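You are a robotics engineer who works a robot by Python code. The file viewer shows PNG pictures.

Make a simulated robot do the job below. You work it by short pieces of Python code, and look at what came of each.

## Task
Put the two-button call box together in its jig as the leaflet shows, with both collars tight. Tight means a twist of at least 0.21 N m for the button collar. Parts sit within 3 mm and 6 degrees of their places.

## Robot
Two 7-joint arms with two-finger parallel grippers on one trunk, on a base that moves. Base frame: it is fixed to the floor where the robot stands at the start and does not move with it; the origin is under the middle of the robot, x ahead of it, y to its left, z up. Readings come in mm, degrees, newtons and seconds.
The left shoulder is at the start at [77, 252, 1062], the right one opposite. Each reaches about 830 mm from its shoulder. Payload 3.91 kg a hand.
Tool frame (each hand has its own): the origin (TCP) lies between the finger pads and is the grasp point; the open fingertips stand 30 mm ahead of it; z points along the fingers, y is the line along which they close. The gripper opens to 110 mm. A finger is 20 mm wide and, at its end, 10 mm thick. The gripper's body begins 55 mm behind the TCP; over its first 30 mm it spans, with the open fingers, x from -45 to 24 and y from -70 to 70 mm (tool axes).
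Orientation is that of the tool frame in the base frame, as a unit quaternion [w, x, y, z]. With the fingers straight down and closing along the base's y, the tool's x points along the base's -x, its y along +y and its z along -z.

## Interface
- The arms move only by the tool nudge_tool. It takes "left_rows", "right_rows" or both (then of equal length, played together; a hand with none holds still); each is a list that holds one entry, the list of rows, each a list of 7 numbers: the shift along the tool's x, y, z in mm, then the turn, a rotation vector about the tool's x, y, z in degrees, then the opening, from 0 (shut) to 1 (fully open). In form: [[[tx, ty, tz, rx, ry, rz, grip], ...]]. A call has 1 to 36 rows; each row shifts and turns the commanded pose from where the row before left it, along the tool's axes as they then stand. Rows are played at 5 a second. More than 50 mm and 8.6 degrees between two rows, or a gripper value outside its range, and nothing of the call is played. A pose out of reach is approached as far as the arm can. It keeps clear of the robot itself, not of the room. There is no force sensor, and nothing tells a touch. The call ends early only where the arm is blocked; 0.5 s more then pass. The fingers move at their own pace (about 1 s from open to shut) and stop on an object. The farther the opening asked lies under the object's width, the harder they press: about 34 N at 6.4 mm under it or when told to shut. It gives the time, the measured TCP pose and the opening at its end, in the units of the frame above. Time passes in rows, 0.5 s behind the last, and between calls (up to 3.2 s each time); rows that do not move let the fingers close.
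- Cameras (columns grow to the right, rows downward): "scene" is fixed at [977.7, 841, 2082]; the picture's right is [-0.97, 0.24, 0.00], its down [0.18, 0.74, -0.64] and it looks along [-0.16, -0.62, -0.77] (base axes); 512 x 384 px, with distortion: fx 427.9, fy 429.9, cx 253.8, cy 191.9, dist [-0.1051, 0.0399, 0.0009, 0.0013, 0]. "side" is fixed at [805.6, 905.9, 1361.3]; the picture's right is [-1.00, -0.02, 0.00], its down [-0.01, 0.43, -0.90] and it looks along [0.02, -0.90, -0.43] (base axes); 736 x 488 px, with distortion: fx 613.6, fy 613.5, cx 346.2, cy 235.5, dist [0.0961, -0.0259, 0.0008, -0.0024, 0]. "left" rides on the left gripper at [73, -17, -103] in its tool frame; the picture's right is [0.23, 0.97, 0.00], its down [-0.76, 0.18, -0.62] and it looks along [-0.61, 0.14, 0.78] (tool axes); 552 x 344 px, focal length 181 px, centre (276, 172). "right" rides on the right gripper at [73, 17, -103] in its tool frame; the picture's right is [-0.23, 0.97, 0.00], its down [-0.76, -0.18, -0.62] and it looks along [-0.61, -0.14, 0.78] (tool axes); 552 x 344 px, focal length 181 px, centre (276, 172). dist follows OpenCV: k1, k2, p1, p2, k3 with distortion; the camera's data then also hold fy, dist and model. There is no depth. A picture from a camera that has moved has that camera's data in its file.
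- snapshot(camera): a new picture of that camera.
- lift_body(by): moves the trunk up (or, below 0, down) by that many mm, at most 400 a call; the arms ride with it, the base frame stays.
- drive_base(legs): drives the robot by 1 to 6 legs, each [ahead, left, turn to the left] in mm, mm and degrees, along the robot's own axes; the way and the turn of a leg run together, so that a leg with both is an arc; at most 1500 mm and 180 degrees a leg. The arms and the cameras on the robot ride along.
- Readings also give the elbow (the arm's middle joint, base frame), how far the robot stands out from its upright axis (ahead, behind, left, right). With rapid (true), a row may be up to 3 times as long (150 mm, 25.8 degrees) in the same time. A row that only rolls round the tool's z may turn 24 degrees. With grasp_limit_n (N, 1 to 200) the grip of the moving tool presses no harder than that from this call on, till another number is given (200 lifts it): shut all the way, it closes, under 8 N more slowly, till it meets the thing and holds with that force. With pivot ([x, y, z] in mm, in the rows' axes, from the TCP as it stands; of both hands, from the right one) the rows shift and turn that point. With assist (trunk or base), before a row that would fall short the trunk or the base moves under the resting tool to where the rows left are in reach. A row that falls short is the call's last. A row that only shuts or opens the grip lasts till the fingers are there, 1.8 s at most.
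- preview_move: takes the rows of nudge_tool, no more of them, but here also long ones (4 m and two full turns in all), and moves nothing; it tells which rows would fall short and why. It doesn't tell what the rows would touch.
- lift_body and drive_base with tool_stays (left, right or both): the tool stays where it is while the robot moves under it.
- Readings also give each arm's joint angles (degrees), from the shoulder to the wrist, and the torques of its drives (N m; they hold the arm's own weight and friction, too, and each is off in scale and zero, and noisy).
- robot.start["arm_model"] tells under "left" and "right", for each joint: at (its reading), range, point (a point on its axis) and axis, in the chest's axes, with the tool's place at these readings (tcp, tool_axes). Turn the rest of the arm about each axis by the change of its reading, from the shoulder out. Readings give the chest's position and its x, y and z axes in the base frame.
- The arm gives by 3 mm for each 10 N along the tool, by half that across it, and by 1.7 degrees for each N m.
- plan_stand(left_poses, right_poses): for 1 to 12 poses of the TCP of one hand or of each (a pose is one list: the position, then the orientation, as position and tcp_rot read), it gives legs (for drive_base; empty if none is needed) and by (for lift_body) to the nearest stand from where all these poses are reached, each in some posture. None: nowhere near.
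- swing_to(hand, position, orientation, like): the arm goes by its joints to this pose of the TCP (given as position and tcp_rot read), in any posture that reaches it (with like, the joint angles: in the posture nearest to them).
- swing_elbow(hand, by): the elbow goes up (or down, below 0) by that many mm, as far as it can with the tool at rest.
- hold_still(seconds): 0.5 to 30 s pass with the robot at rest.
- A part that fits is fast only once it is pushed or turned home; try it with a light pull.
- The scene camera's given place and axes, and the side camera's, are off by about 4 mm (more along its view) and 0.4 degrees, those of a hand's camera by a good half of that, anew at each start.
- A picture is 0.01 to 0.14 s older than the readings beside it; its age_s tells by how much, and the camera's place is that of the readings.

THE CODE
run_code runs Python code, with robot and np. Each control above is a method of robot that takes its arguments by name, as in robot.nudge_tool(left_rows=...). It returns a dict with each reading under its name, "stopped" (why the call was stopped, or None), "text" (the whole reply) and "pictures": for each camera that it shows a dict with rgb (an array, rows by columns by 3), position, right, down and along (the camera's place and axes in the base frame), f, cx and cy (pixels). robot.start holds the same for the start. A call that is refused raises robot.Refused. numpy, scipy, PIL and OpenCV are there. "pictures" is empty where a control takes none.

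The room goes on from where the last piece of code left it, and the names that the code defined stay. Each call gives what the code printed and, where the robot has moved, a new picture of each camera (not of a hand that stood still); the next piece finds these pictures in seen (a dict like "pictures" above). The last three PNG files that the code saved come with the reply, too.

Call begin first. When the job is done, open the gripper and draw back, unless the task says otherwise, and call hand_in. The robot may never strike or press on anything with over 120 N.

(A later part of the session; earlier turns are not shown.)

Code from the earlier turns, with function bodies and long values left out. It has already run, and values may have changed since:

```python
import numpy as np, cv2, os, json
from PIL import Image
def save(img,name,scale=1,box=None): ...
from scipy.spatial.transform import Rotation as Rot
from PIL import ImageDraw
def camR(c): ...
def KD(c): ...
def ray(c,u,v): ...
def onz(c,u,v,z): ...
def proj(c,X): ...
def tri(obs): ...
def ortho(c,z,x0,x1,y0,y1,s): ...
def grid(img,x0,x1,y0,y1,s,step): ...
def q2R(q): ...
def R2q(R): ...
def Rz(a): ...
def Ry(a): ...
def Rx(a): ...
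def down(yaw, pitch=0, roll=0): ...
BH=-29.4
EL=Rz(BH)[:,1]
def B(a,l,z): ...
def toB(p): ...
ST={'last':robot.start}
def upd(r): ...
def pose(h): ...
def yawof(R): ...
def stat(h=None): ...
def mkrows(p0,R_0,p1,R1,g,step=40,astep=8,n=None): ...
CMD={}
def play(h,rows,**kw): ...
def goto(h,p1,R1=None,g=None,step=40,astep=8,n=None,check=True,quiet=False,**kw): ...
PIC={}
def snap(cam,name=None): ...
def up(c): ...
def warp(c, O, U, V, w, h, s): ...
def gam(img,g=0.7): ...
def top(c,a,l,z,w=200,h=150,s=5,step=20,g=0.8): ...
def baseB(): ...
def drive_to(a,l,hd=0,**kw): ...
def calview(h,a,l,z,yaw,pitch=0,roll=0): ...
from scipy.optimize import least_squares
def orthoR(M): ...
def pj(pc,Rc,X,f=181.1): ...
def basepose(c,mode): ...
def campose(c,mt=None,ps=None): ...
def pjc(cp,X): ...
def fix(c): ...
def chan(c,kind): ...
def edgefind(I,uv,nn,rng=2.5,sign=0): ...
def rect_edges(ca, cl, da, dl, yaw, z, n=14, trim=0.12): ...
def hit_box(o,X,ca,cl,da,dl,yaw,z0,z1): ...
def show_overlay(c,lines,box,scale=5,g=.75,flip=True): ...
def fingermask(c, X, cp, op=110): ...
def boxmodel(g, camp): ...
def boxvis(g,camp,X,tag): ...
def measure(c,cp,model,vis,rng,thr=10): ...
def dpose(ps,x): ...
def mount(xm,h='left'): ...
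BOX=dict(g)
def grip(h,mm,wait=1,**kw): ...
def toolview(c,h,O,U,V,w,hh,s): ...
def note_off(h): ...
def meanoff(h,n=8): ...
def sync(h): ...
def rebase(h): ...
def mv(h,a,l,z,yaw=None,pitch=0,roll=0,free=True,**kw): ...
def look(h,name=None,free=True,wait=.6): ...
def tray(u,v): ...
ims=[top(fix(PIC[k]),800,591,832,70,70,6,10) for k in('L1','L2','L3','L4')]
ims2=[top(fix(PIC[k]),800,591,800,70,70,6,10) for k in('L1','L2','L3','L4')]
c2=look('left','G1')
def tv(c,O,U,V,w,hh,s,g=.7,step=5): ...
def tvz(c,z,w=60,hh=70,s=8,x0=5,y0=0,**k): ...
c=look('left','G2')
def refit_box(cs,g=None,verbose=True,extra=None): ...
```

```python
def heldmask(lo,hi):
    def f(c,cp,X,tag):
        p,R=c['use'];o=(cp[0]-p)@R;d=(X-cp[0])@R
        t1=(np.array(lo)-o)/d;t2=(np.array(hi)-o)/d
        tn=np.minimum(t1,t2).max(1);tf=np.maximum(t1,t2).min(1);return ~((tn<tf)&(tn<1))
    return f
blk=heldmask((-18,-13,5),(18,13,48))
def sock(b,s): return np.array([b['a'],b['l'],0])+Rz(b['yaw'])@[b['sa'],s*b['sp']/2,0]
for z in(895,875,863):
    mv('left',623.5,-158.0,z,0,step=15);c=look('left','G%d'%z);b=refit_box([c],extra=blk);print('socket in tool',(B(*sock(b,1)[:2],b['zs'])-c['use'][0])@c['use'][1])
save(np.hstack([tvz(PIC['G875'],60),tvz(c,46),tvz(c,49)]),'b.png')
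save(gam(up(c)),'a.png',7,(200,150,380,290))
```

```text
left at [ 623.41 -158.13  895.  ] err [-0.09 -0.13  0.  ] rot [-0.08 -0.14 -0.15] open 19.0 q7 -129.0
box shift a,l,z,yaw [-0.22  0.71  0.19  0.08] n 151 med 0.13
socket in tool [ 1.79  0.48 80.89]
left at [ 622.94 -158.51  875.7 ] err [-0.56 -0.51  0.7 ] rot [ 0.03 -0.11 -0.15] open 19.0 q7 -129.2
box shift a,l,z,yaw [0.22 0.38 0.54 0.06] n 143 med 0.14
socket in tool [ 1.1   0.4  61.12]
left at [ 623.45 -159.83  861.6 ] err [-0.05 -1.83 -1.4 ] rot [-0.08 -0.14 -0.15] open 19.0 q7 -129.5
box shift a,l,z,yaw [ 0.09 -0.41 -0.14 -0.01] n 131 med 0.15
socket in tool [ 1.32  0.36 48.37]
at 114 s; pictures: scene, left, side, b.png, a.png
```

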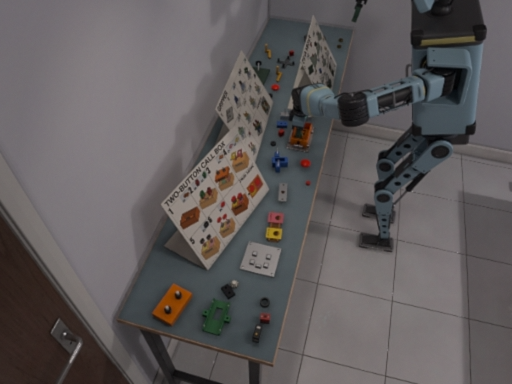

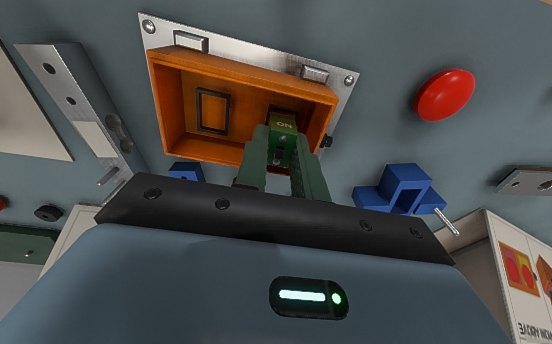

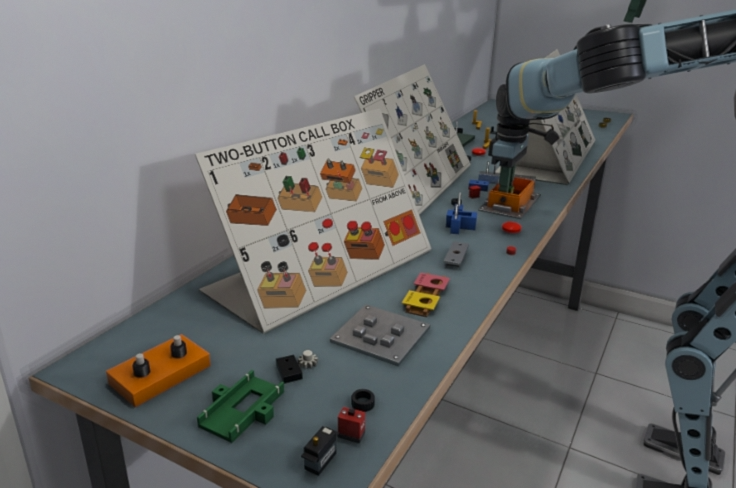

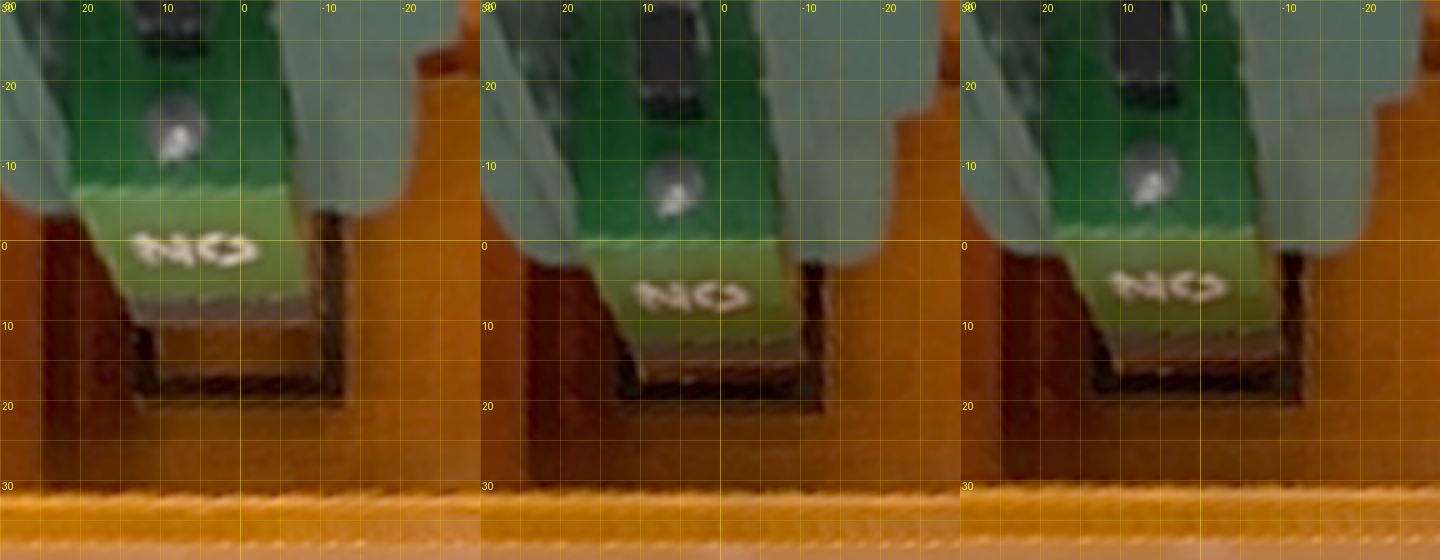

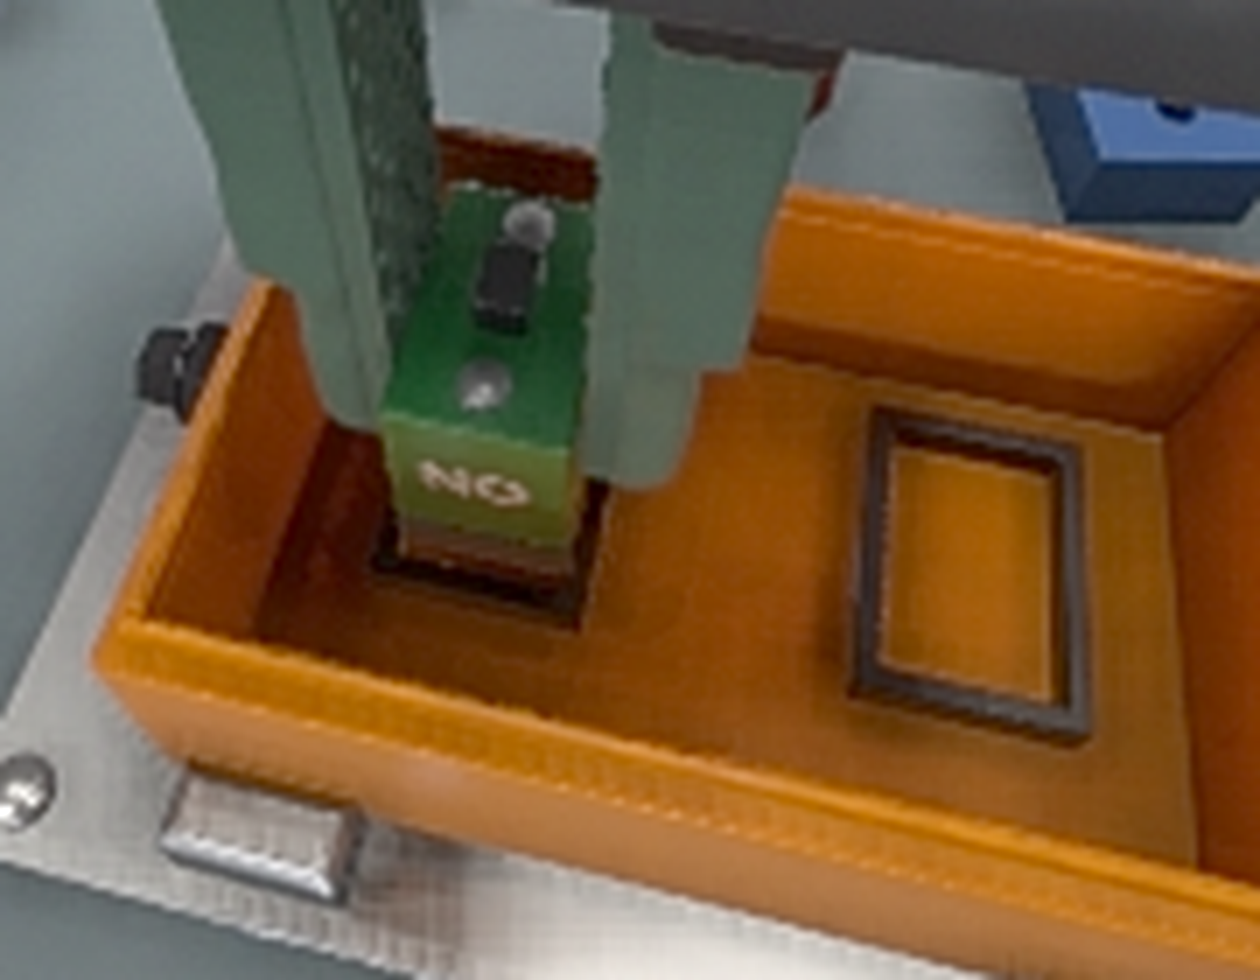

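```python
def rel(h,dx=0,dy=0,dz=0,rx=0,ry=0,rz=0,g=None,n=None,**kw):
    p,R=CMD[h]
    return goto(h,p+R@[dx,dy,dz],R@Rot.from_rotvec(np.radians([rx,ry,rz])).as_matrix(),g=g,n=n,quiet=True,check=False,**kw)
def track(s,extra=blk,h='left',tag=''):
    c=look(h,'last',wait=0);b=refit_box([c],extra=extra,verbose=False)
    st=(B(*sock(b,s)[:2],b['zs'])-c['use'][0])@c['use'][1]
    print(tag,'cmd',toB(CMD[h][0]),'meas',toB(c['tcp'][0]),'sock in tool',st,'tq',ST['last'][h+'_joint torques'][:6],'op',c['op']);return c,b,st
rel('left',0.8,-0.2,0);track(1)
for i in range(7):
    rel('left',0,0,1.5);c,b,st=track(1)
save(np.hstack([tvz(c,14),tvz(c,st[2])]),'b.png')
save(gam(up(c)),'a.png',7,(200,150,380,290))
```

```text
cmd [ 622.69 -158.57  862.72] meas [ 623.18 -159.75  861.6 ] sock in tool [ 1.34  0.3  48.38] tq [18.0, 0.24, 10.06, -0.03, 0.02, 0.02] op 19.0
 cmd [ 622.69 -158.57  861.22] meas [ 622.53 -159.2   860.4 ] sock in tool [ 0.37  0.49 47.24] tq [17.17, 0.7, 10.34, 0.33, -0.1, -0.01] op 19.0
 cmd [ 622.69 -158.57  859.72] meas [ 622.96 -157.93  859.5 ] sock in tool [ 1.1   0.11 45.92] tq [17.95, -0.38, 10.21, 0.17, -0.12, -0.01] op 19.0
 cmd [ 622.69 -158.57  858.22] meas [ 621.26 -159.    857.7 ] sock in tool [ 0.51  0.37 44.35] tq [17.25, 0.7, 9.51, 0.28, 0.06, 0.03] op 19.0
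 cmd [ 622.69 -158.57  856.72] meas [ 622.62 -159.38  855.1 ] sock in tool [ 0.36  0.37 41.87] tq [17.51, 0.13, 10.05, 0.7, 0.11, 0.18] op 19.0
 cmd [ 622.69 -158.57  855.22] meas [ 622.94 -157.7   855.6 ] sock in tool [ 1.09  0.03 40.64] tq [17.1, 0.47, 10.25, 0.26, 0.03, -0.04] op 19.0
 cmd [ 622.69 -158.57  853.72] meas [ 622.91 -157.84  855.5 ] sock in tool [ 1.18  0.19 40.5 ] tq [16.66, -0.51, 9.25, -0.42, -0.04, -0.02] op 19.0
 cmd [ 622.7  -158.57  852.22] meas [ 622.82 -157.89  855.6 ] sock in tool [ 1.06  0.2  40.54] tq [14.96, -0.29, 9.02, -0.48, -0.31, -0.3] op 19.0
at 117 s; pictures: scene, left, side, b.png, a.png
```

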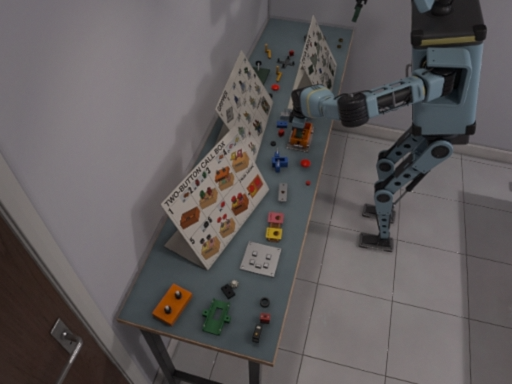

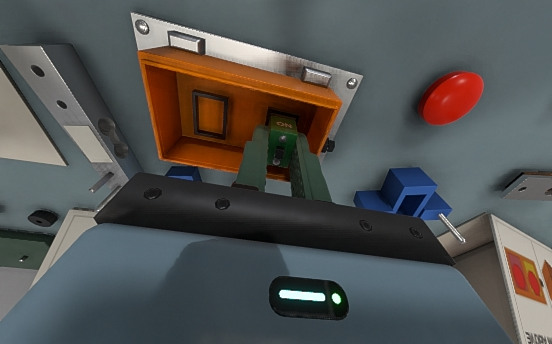

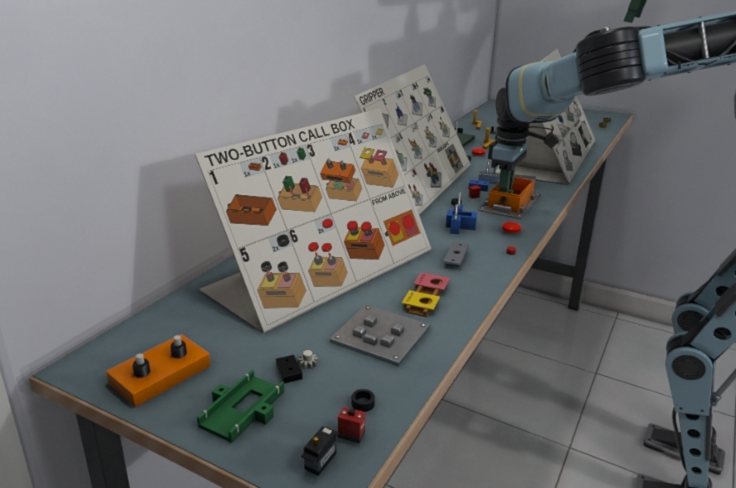

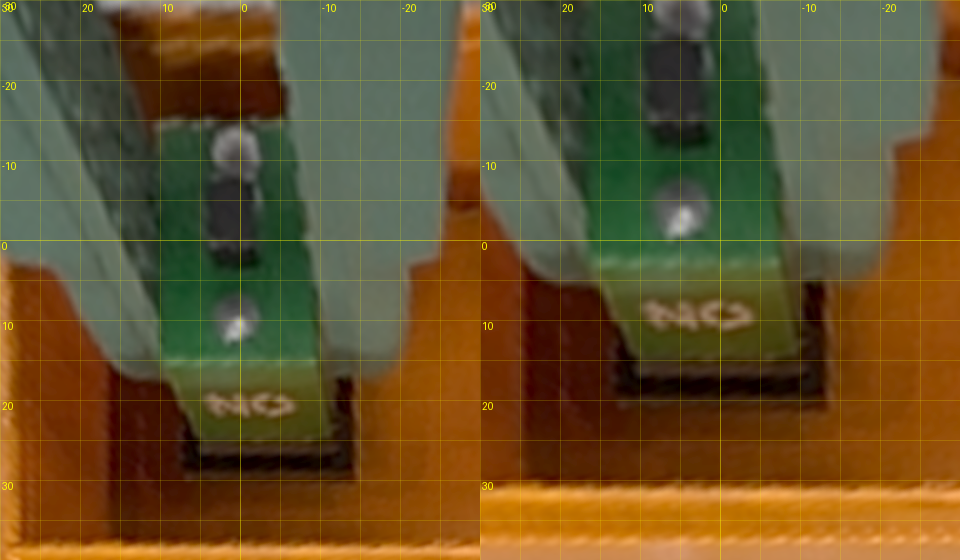

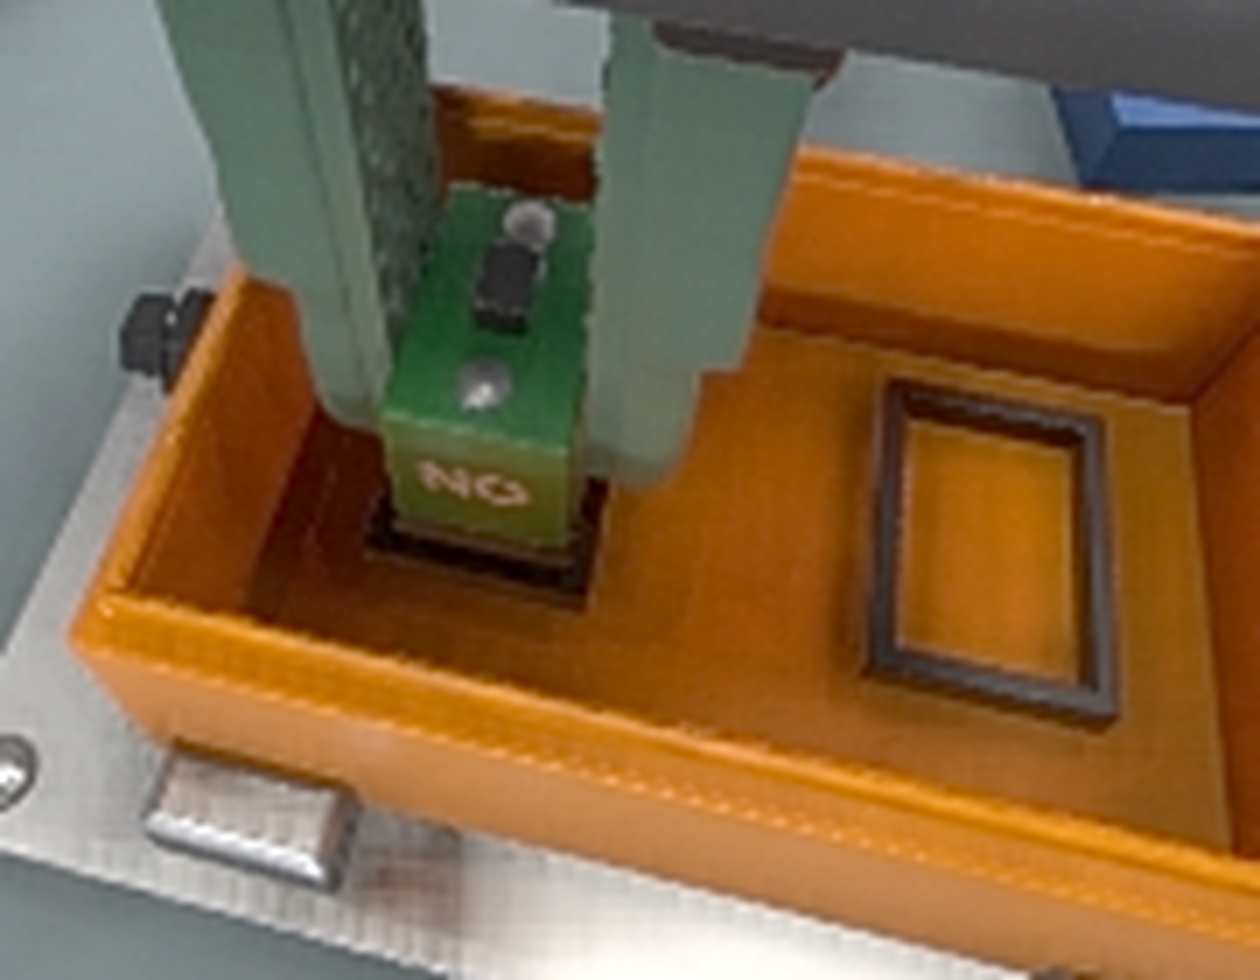

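```python
for i in range(3):
    rel('left',0,0,1.5);c,b,st=track(1)
rel('left',0,0,-7.5);track(1,tag='neutral')
PIC['n0']=PIC['last']
for i in range(2):
    rel('left',0,0,-1.2);c,b,st=track(1,tag='pull')
save(np.hstack([gam(up(k))[150:290,200:380] for k in(PIC['n0'],c)]),'a.png',4.5)
```

```text
cmd [ 622.7  -158.57  850.72] meas [ 622.78 -158.03  855.6 ] sock in tool [ 1.02  0.18 40.6 ] tq [13.56, -0.22, 7.85, -0.44, 0.1, -0.3] op 19.0
 cmd [ 622.7  -158.57  849.22] meas [ 622.83 -158.11  855.6 ] sock in tool [ 1.04  0.16 40.58] tq [13.4, -1.16, 7.53, -0.99, -0.24, -0.64] op 19.0
 cmd [ 622.7  -158.57  847.72] meas [ 622.92 -158.06  855.6 ] sock in tool [ 1.07  0.18 40.54] tq [11.34, -1.15, 5.93, -1.01, -0.38, -0.98] op 19.0
neutral cmd [ 622.69 -158.57  855.22] meas [ 622.97 -158.15  855.7 ] sock in tool [ 1.19  0.22 40.49] tq [17.42, 0.0, 9.87, -0.08, -0.01, 0.03] op 19.0
pull cmd [ 622.69 -158.57  856.42] meas [ 623.67 -158.79  855.4 ] sock in tool [ 1.05  0.09 40.86] tq [18.69, 0.11, 10.18, 0.23, 0.05, 0.22] op 19.0
pull cmd [ 622.69 -158.57  857.62] meas [ 621.74 -160.45  856.8 ] sock in tool [ 1.28  0.04 41.02] tq [18.55, 0.99, 11.28, 0.73, 0.03, 0.06] op 19.0
at 120 s; pictures: scene, side, a.png
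```

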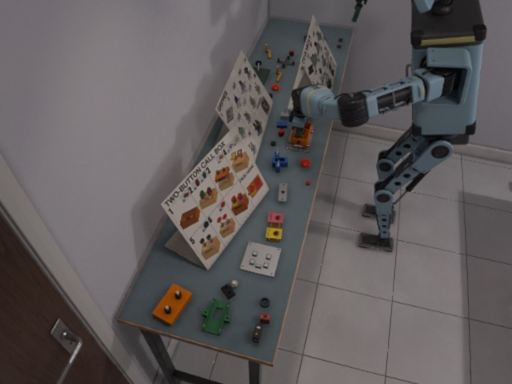

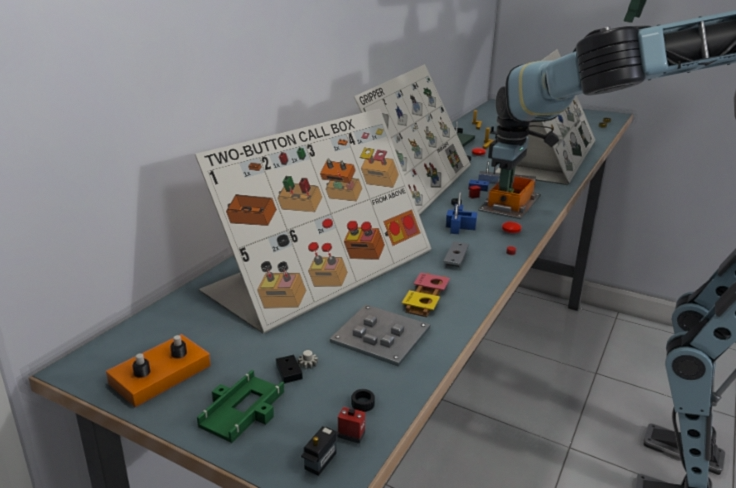

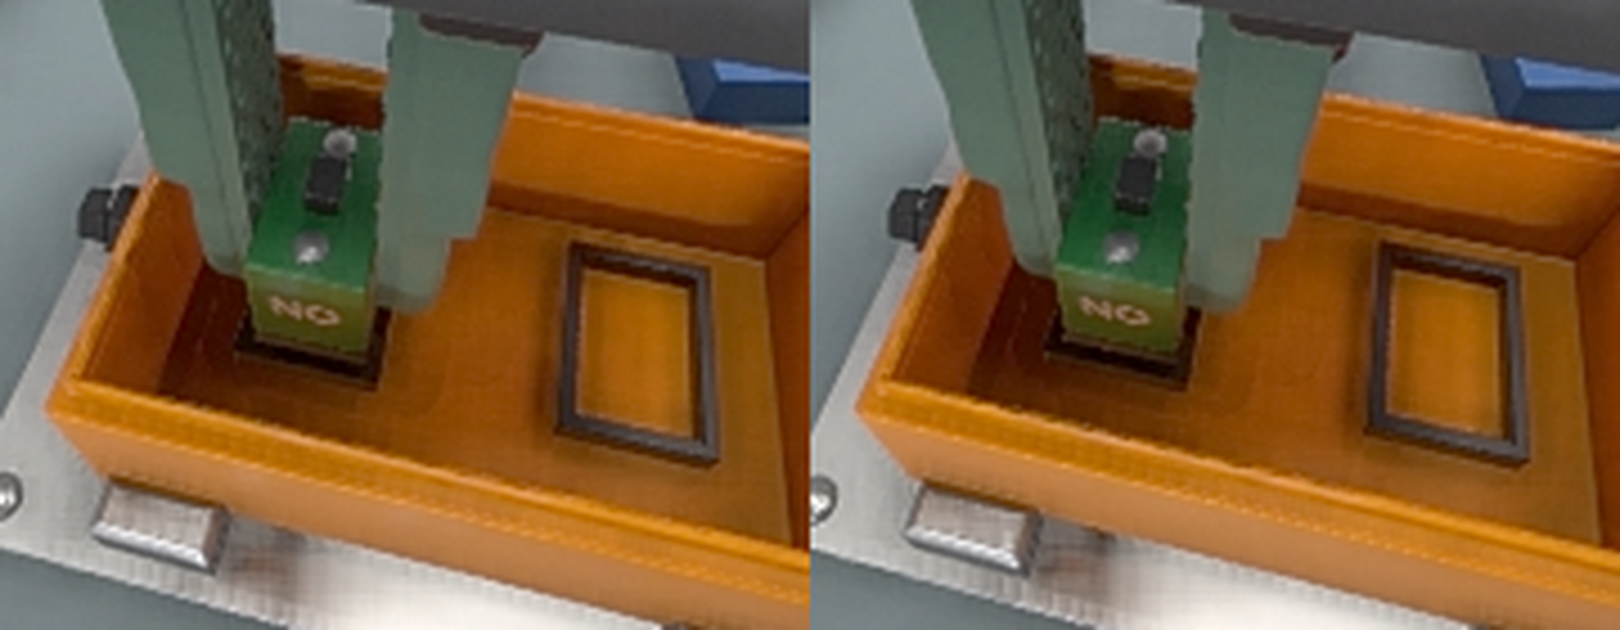

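```python
rel('left',0,0,4);rel('left',0,0,-1.5)
grip('left',25)
rel('left',0,0,-60,step=15)
mv('left',622,-170,930,0)
c=look('left','Gdone');b=refit_box([c])
save(np.hstack([top(fix(c),620,-187,z,140,90,6,10) for z in(841.3,814)]),'a.png')
mv('left',560,-140,1020,0,g=50/110)
drive_to(120,400)
mv('left',545,680,940,0);look('left','R1')
mv('left',530,690,910,10);c=look('left','R2')
save(up(c),'b.png',3)
```

```text
left opening 24.7
left at [ 622.53 -170.22  930.7 ] err [ 0.53 -0.22  0.7 ] rot [ 0.14 -0.08 -0.03] open 24.7 q7 -127.2
box shift a,l,z,yaw [0.39 0.23 0.27 0.16] n 179 med 0.19
left at [ 561.09 -140.22 1018.9 ] err [ 1.09 -0.22 -1.1 ] rot [ 0.06 -0.22 -0.03] open 50.0 q7 -122.9
base (array([120.46, 393.06]), 0.29999999999999716)
left at [544.71 681.69 938.3 ] err [-0.29  1.69 -1.7 ] rot [-0.03  0.11  0.22] open 50.0 q7 -123.7
left at [530.76 691.16 910.5 ] err [0.76 1.16 0.5 ] rot [ 0.11  0.04 -0.18] open 50.0 q7 -113.3
at 137 s; pictures: scene, right, left, side, a.png, b.png
```

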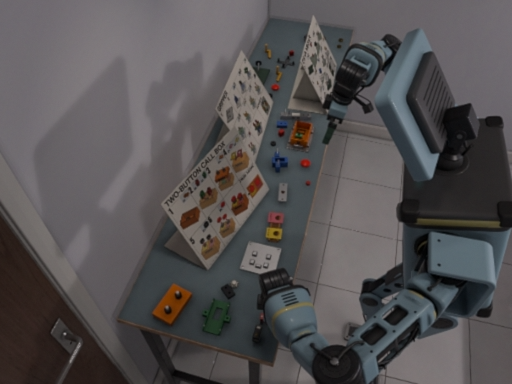

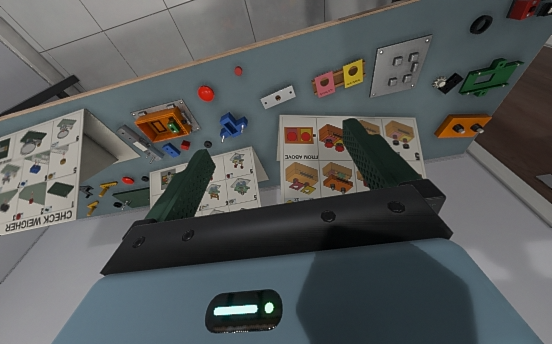

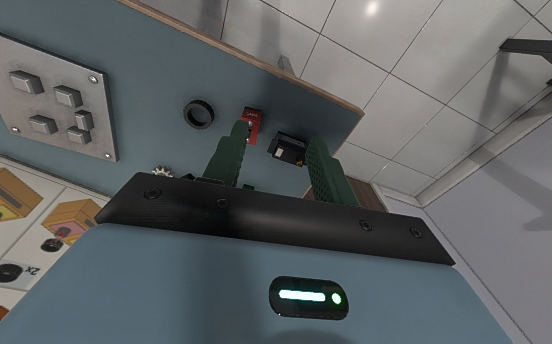

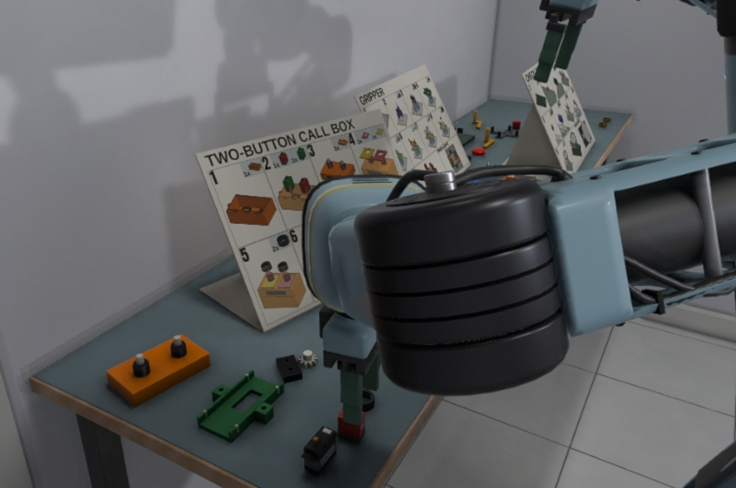

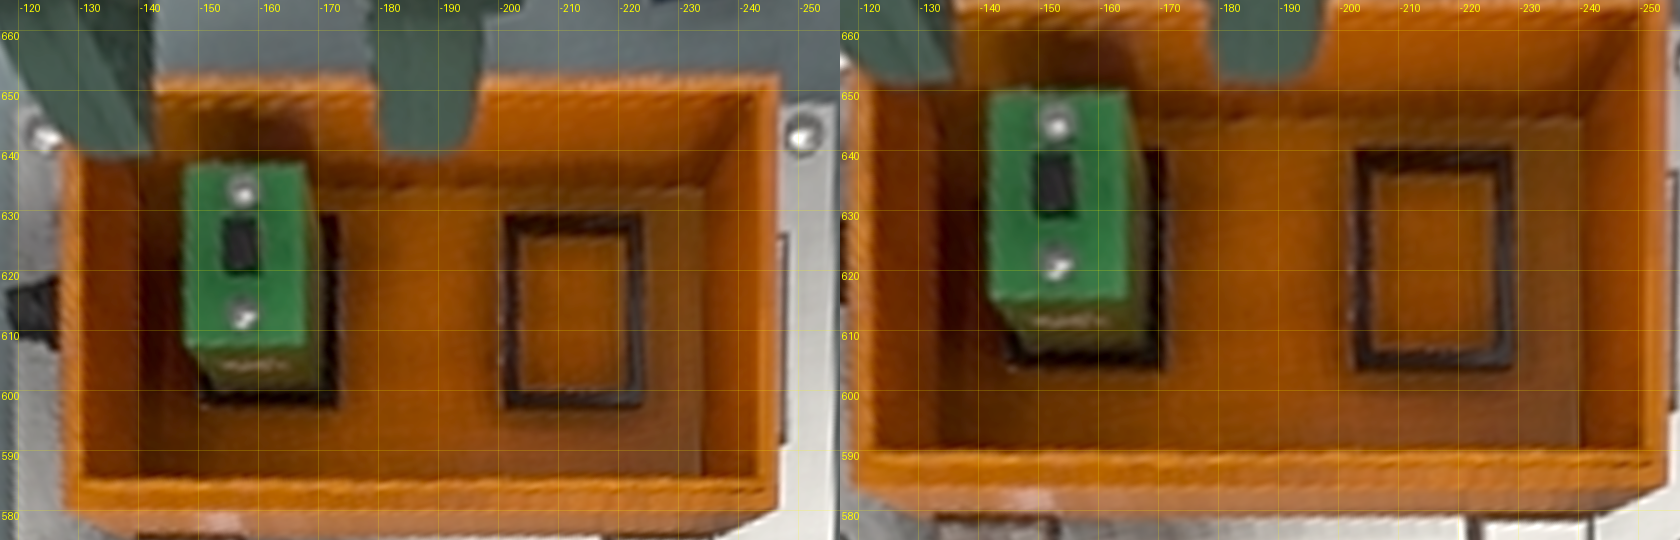

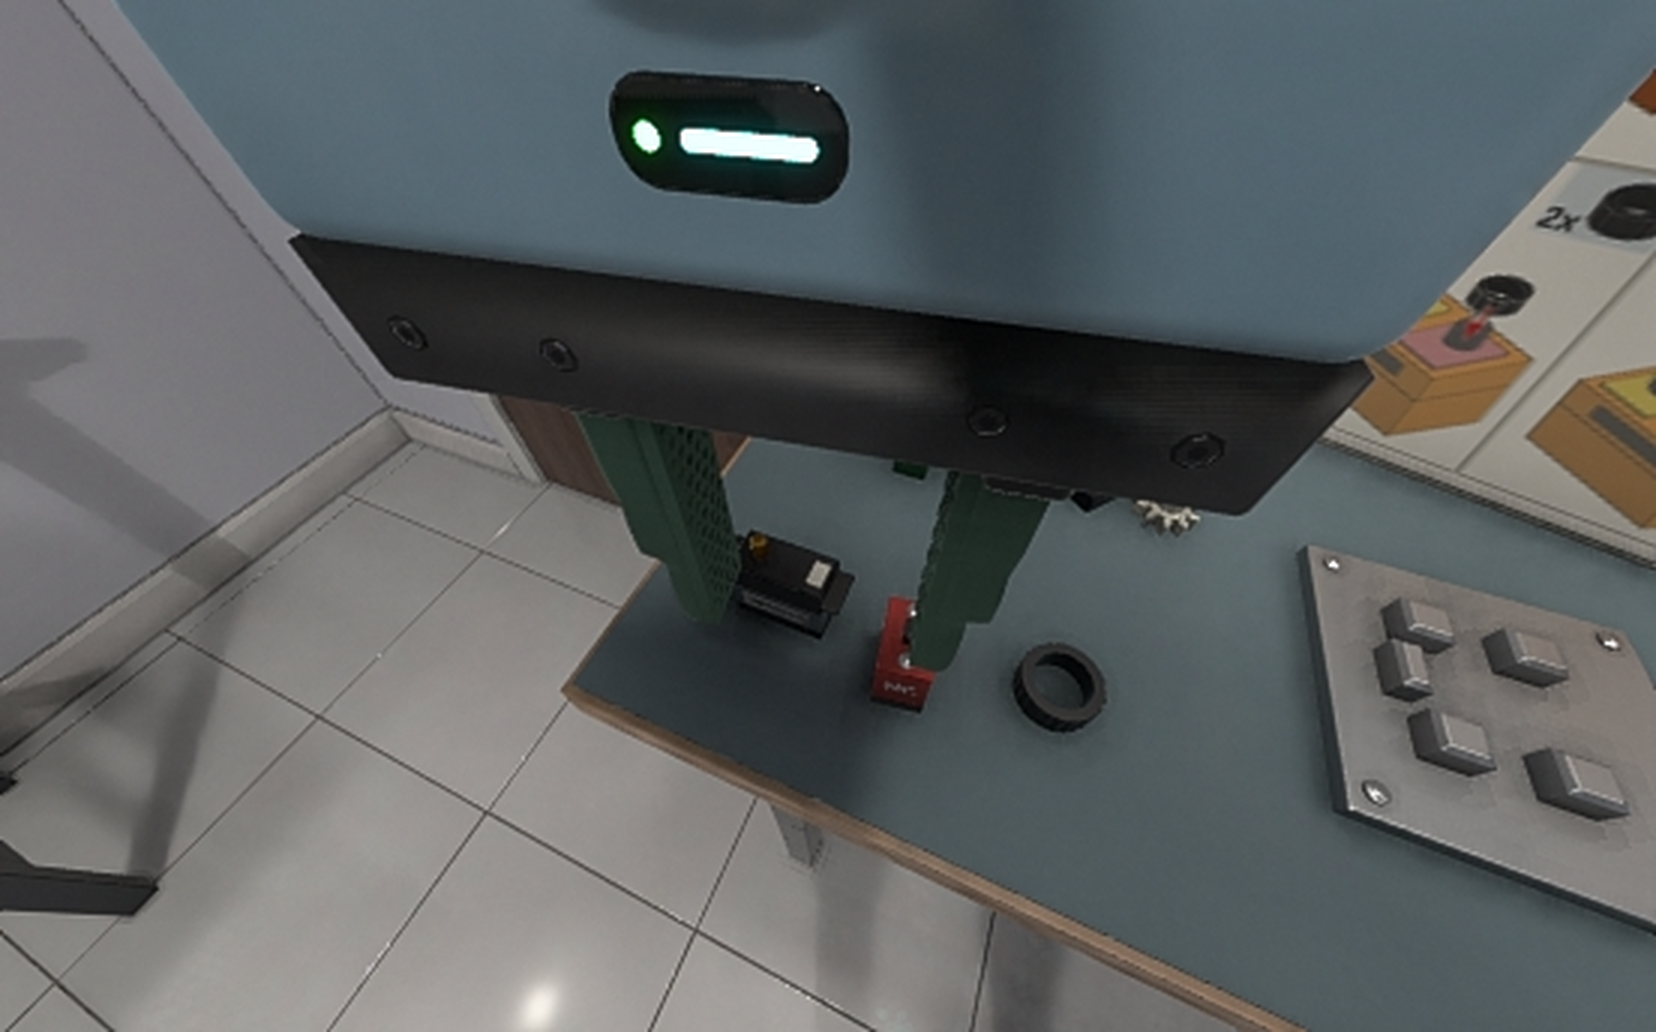

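```python
mv('left',555,668,895,10);c=look('left','R3')
def fit_rect(cs,x0,da,dl,z0,z1,ch,sg,free_z=False,rngs=(3,2,1.5),thr=6,n=8,vis=None):
    # upright cuboid, silhouette edges in the top and bottom faces. x=(a,l,yaw,dz)
    x=np.array(list(x0)+[0.]);cps=[campose(c) for c in cs]
    def model(x,camp,xr):
        T=rect_edges(x[0],x[1],da,dl,x[2],z1+x[3],n,.2);Bo=rect_edges(x[0],x[1],da,dl,x[2],z0+x[3],n,.2);Tr=rect_edges(xr[0],xr[1],da,dl,xr[2],z1,n,.2)
        return [((T[k][0] if (camp-Tr[k][0][0])@Tr[k][1]<0 else Bo[k][0]),T[k][1],ch,sg,'r') for k in range(4)]
    for rng in rngs:
        xr=x.copy();Ms=[measure(c,cp,model(x,cp[0],xr),vis or (lambda X,t:np.ones(len(X),bool)),rng,thr) for c,cp in zip(cs,cps)]
        def res(x): return np.concatenate([((pjc(cp,X)-q)*nn).sum(1)[ok] for cp,M in zip(cps,Ms) for (X,*_),(ok,q,nn) in zip(model(x,cp[0],xr),M)]+[[x[3]*(.05 if free_z else 3)]])
        so=least_squares(res,x,loss='cauchy',f_scale=.3);x=so.x
    print('rect',x,'n',len(so.fun),'med',np.median(np.abs(so.fun)).round(2));return x
for k in(['R1'],['R3'],['L0'],['R1','R2','R3']): xr=fit_rect([PIC[j] for j in k],(556,668,8),30,20,804,832,'rg',-1)
save(np.hstack([top(fix(PIC[k]),560,675,832,110,80,5,10) for k in('R1','R3','L0')]),'a.png')
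```

```text
left at [553.93 667.15 895.7 ] err [-1.07 -0.85  0.7 ] rot [ 0.   0.  -0.3] open 50.0 q7 -112.9
rect [557.81 666.4    9.37  -0.02] n 33 med 0.08
rect [557.9  667.29   9.2   -0.03] n 33 med 0.16
rect [556.29 667.66  10.08  -0.  ] n 33 med 0.18
rect [557.87 667.24   9.23  -0.02] n 83 med 0.37
at 138 s; pictures: scene, left, side, a.png
```

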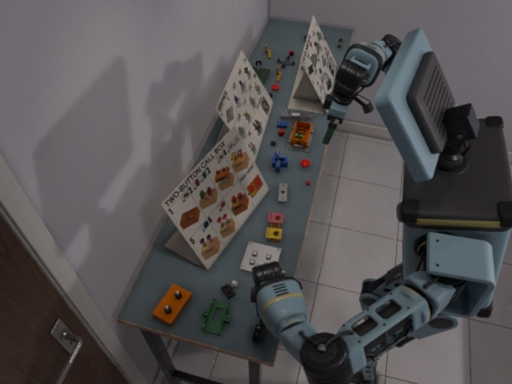

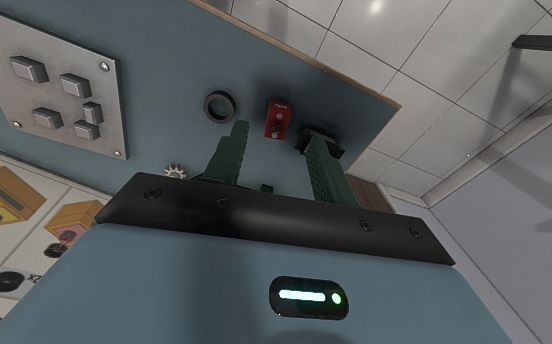

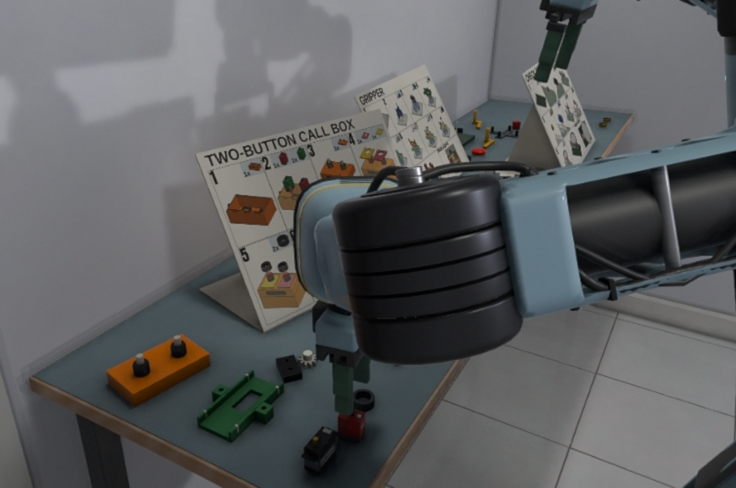

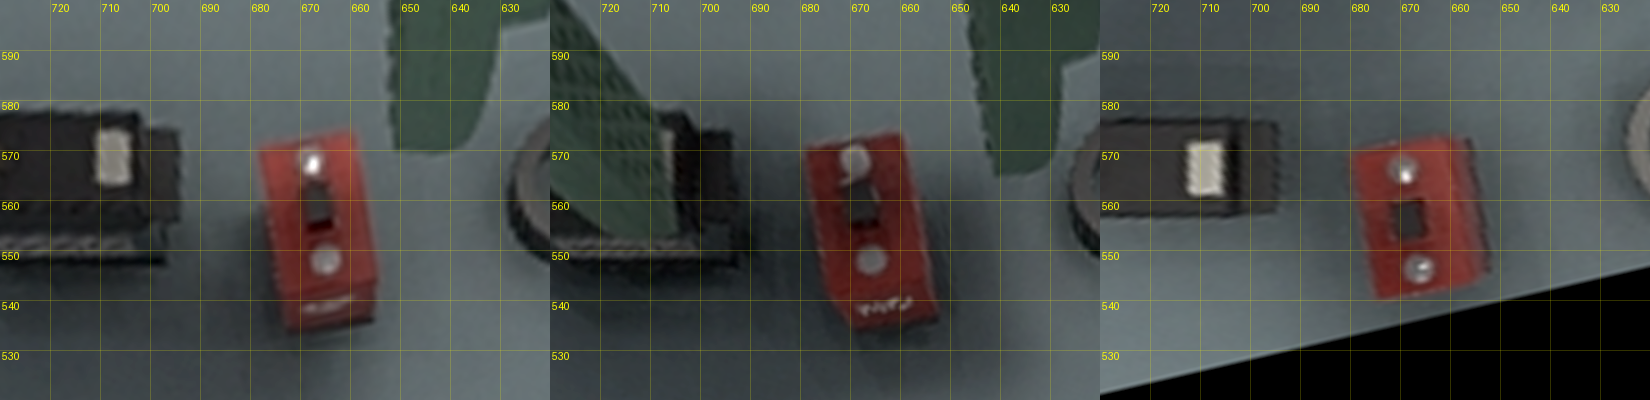

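```python
mv('left',557.9,667.0,868,9.3,g=25/110)
c=look('left','R4');xr=fit_rect([c],(558,667,9.3),30,20,804,832,'rg',-1)
def intool(c,p): return (p-c['use'][0])@c['use'][1]
st=intool(c,B(xr[0],xr[1],832));print(st,yawof(c['use'][1])-BH)
save(tvz(c,st[2],w=80),'a.png')
```

```text
left at [557.07 668.11 869.8 ] err [-0.83  1.11  1.8 ] rot [ 0.11  0.04 -0.05] open 25.1 q7 -113.9
rect [557.58 667.68   9.44  -0.04] n 29 med 0.13
[-0.23 -0.09 36.98] 9.270722711345048
at 140 s; pictures: scene, left, side, a.png
```

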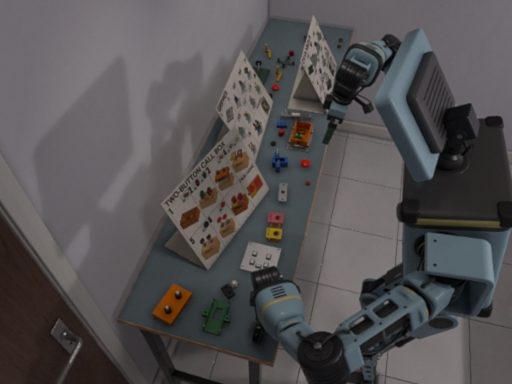

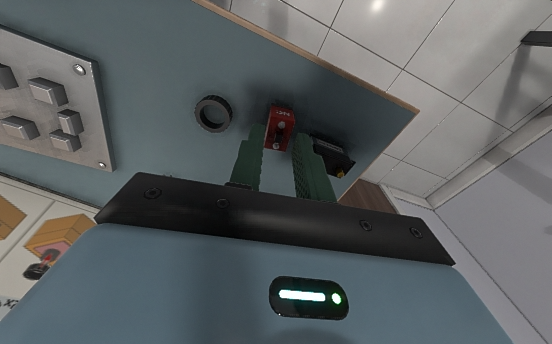

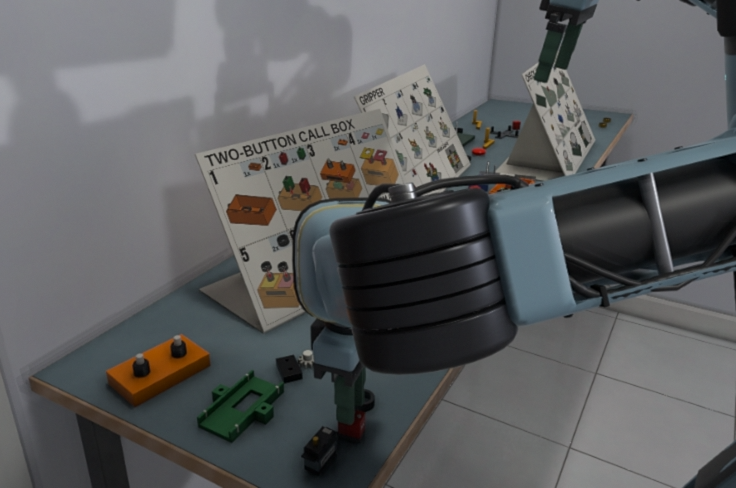

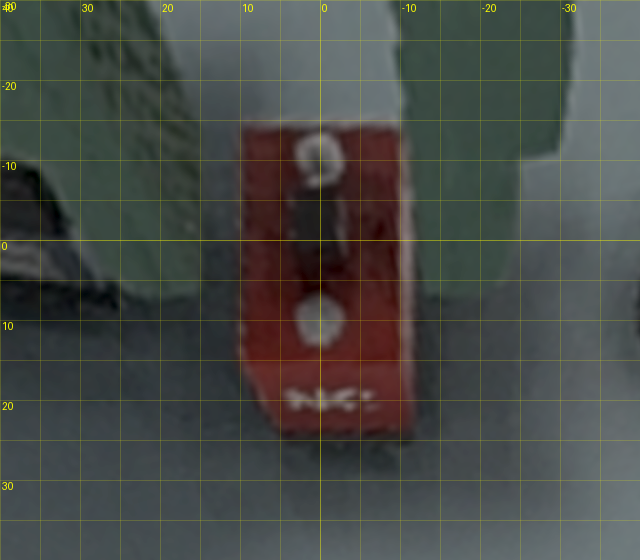

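```python
rel('left',0,-0.7,23,step=8)
c=look('left','R5')
grip('left',0)
rel('left',0,0,-50,step=15)
c2=look('left','R6')
mv('left',560,660,1020,0)
drive_to(120,-430)
mv('left',622.5,-216.6,900,0)
c3,b,st=track(-1)
save(np.hstack([tvz(c,14),tvz(c2,14),tvz(c2,46)]),'a.png')
save(gam(up(c3)),'b.png',6,(170,150,380,310))
```

```text
left opening 18.9
left at [ 560.65  659.91 1019.8 ] err [ 0.65 -0.09 -0.2 ] rot [-0.25  0.05  0.22] open 18.9 q7 -123.2
base (array([ 124.43, -434.93]), 0.5999999999999979)
left at [ 621.52 -216.7   901.  ] err [-0.98 -0.1   1.  ] rot [ 0.03 -0.11 -0.15] open 18.8 q7 -125.2
 cmd [ 622.01 -216.65  900.5 ] meas [ 621.52 -216.7   901.  ] sock in tool [ 0.72  0.81 85.65] tq [17.5, -0.09, 10.76, -0.38, -0.15, 0.02] op 18.8
at 155 s; pictures: scene, right, left, side, a.png, b.png
```

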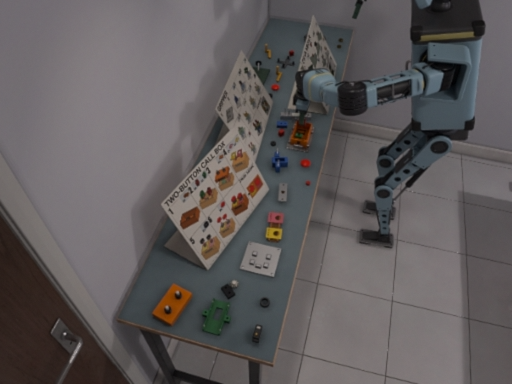

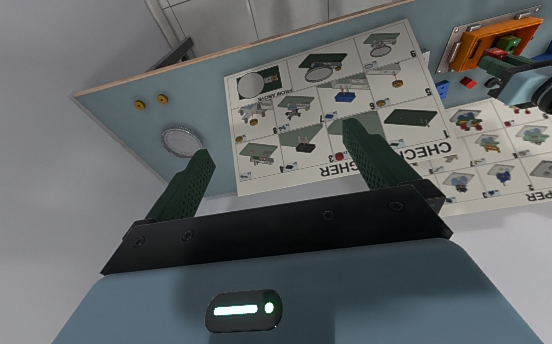

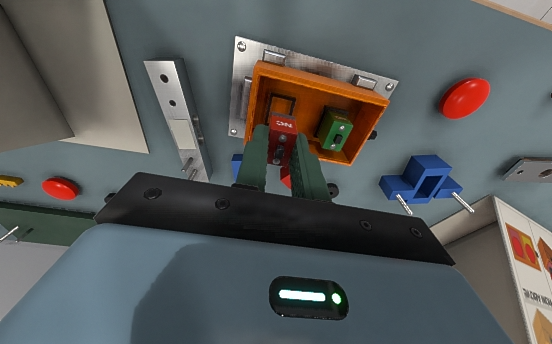

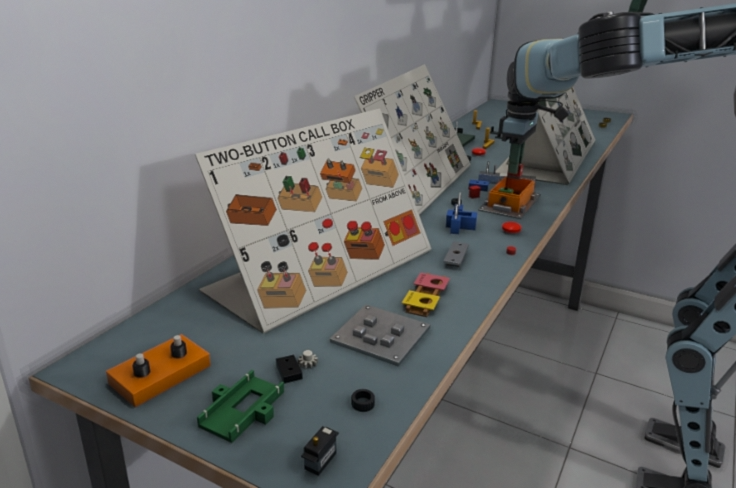

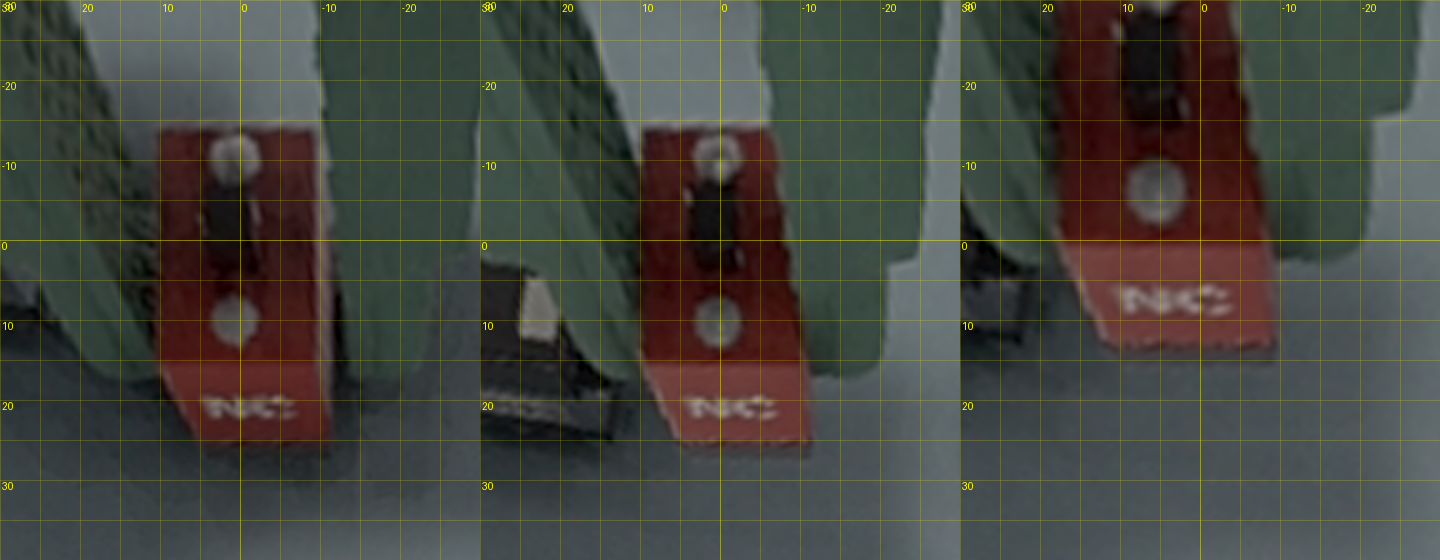

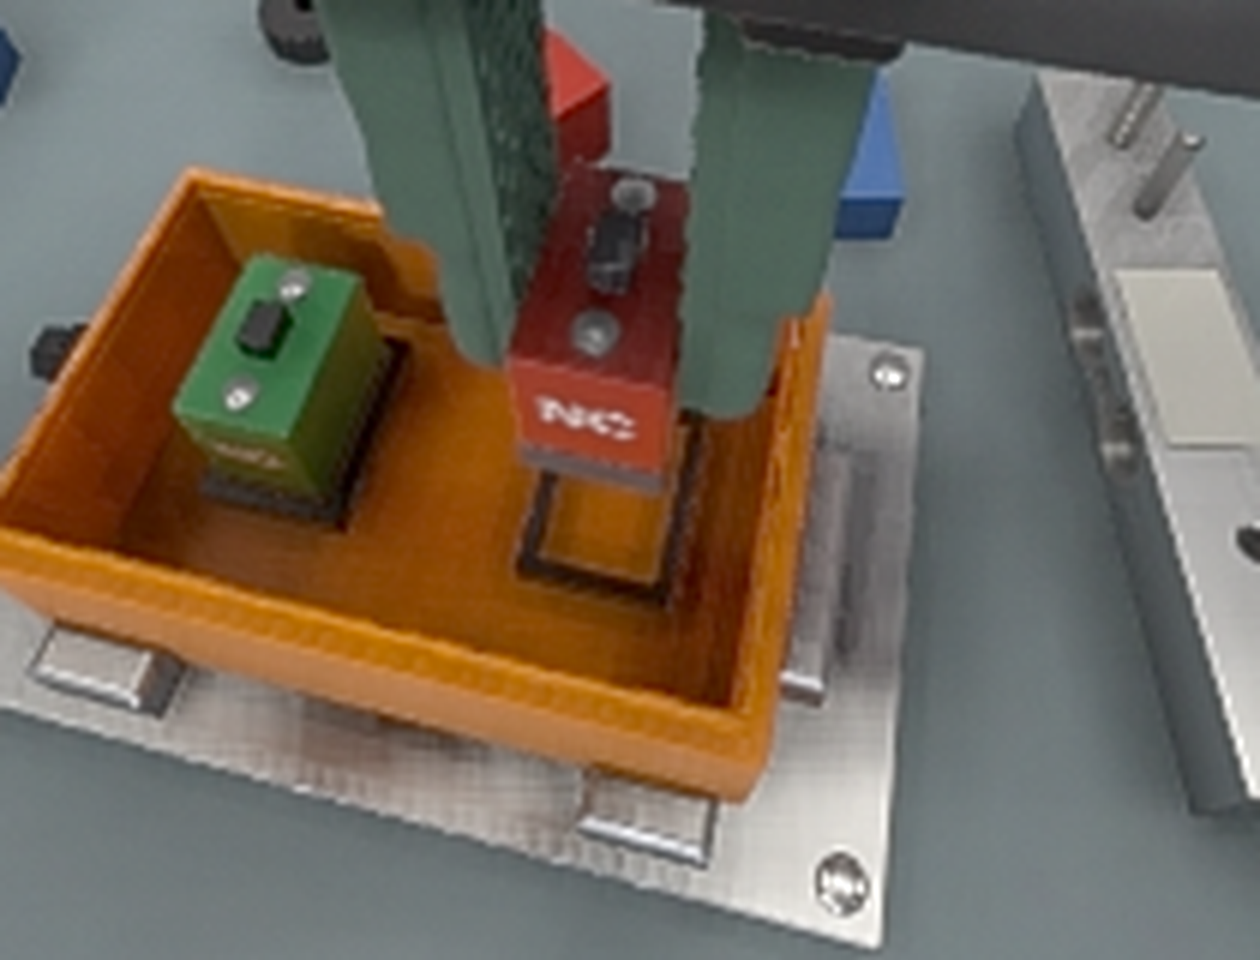

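```python
def blk2(c,cp,X,t): return blk(c,cp,X,t)&~hit_box(cp[0],X,622,-158.3,34,24,0,805,846)&~((t=='sock')&(X@EL>-187))
rel('left',0,0.4,22);c,b,st=track(-1,blk2)
rel('left',st[0]-1.0,st[1]-0.25,st[2]-49);c,b,st=track(-1,blk2)
rel('left',st[0]-1.0,st[1]-0.25,1.5);c,b,st=track(-1,blk2)
for i in range(6):
    rel('left',0,0,1.7);c,b,st=track(-1,blk2)
save(gam(up(c)),'b.png',6,(170,150,380,310))
```

```text
cmd [ 622.03 -216.24  878.5 ] meas [ 622.5  -216.61  877.2 ] sock in tool [ 1.03  0.73 63.2 ] tq [17.81, 0.24, 10.36, 0.72, -0.15, -0.08] op 18.8
 cmd [ 622.02 -215.76  864.3 ] meas [ 622.72 -216.37  863.4 ] sock in tool [ 1.11 -0.22 48.9 ] tq [18.18, 0.2, 10.33, 0.62, 0.0, 0.0] op 18.8
 cmd [ 621.9  -216.23  862.8 ] meas [ 622.57 -216.11  861.9 ] sock in tool [ 0.84 -0.02 47.91] tq [17.75, -0.31, 9.92, 0.89, -0.09, -0.05] op 18.8
 cmd [ 621.91 -216.23  861.1 ] meas [ 622.6  -214.95  860.6 ] sock in tool [ 0.41  0.21 46.21] tq [17.23, -0.69, 10.7, 0.59, 0.03, 0.02] op 18.8
 cmd [ 621.91 -216.23  859.4 ] meas [ 622.03 -216.18  859.7 ] sock in tool [ 0.51  0.34 44.65] tq [17.89, -0.05, 9.86, 0.3, -0.09, 0.04] op 18.8
 cmd [ 621.91 -216.23  857.7 ] meas [ 622.27 -216.39  857.8 ] sock in tool [ 0.52  0.4  42.98] tq [17.48, -0.36, 9.65, 0.46, -0.04, -0.08] op 18.8
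 cmd [ 621.91 -216.23  856.  ] meas [ 623.22 -217.47  855.5 ] sock in tool [ 0.51  0.41 41.26] tq [18.04, -0.23, 10.3, -0.13, -0.17, -0.01] op 18.8
 cmd [ 621.91 -216.23  854.3 ] meas [ 623.3  -217.42  855.2 ] sock in tool [ 0.55  0.38 41.06] tq [17.06, -0.62, 9.87, 0.34, 0.1, -0.14] op 18.8
 cmd [ 621.91 -216.23  852.6 ] meas [ 623.17 -216.57  854.3 ] sock in tool [ 0.76  0.15 40.46] tq [15.04, -1.14, 8.74, 1.07, 0.4, 0.08] op 18.8
at 160 s; pictures: scene, left, side, b.png
```

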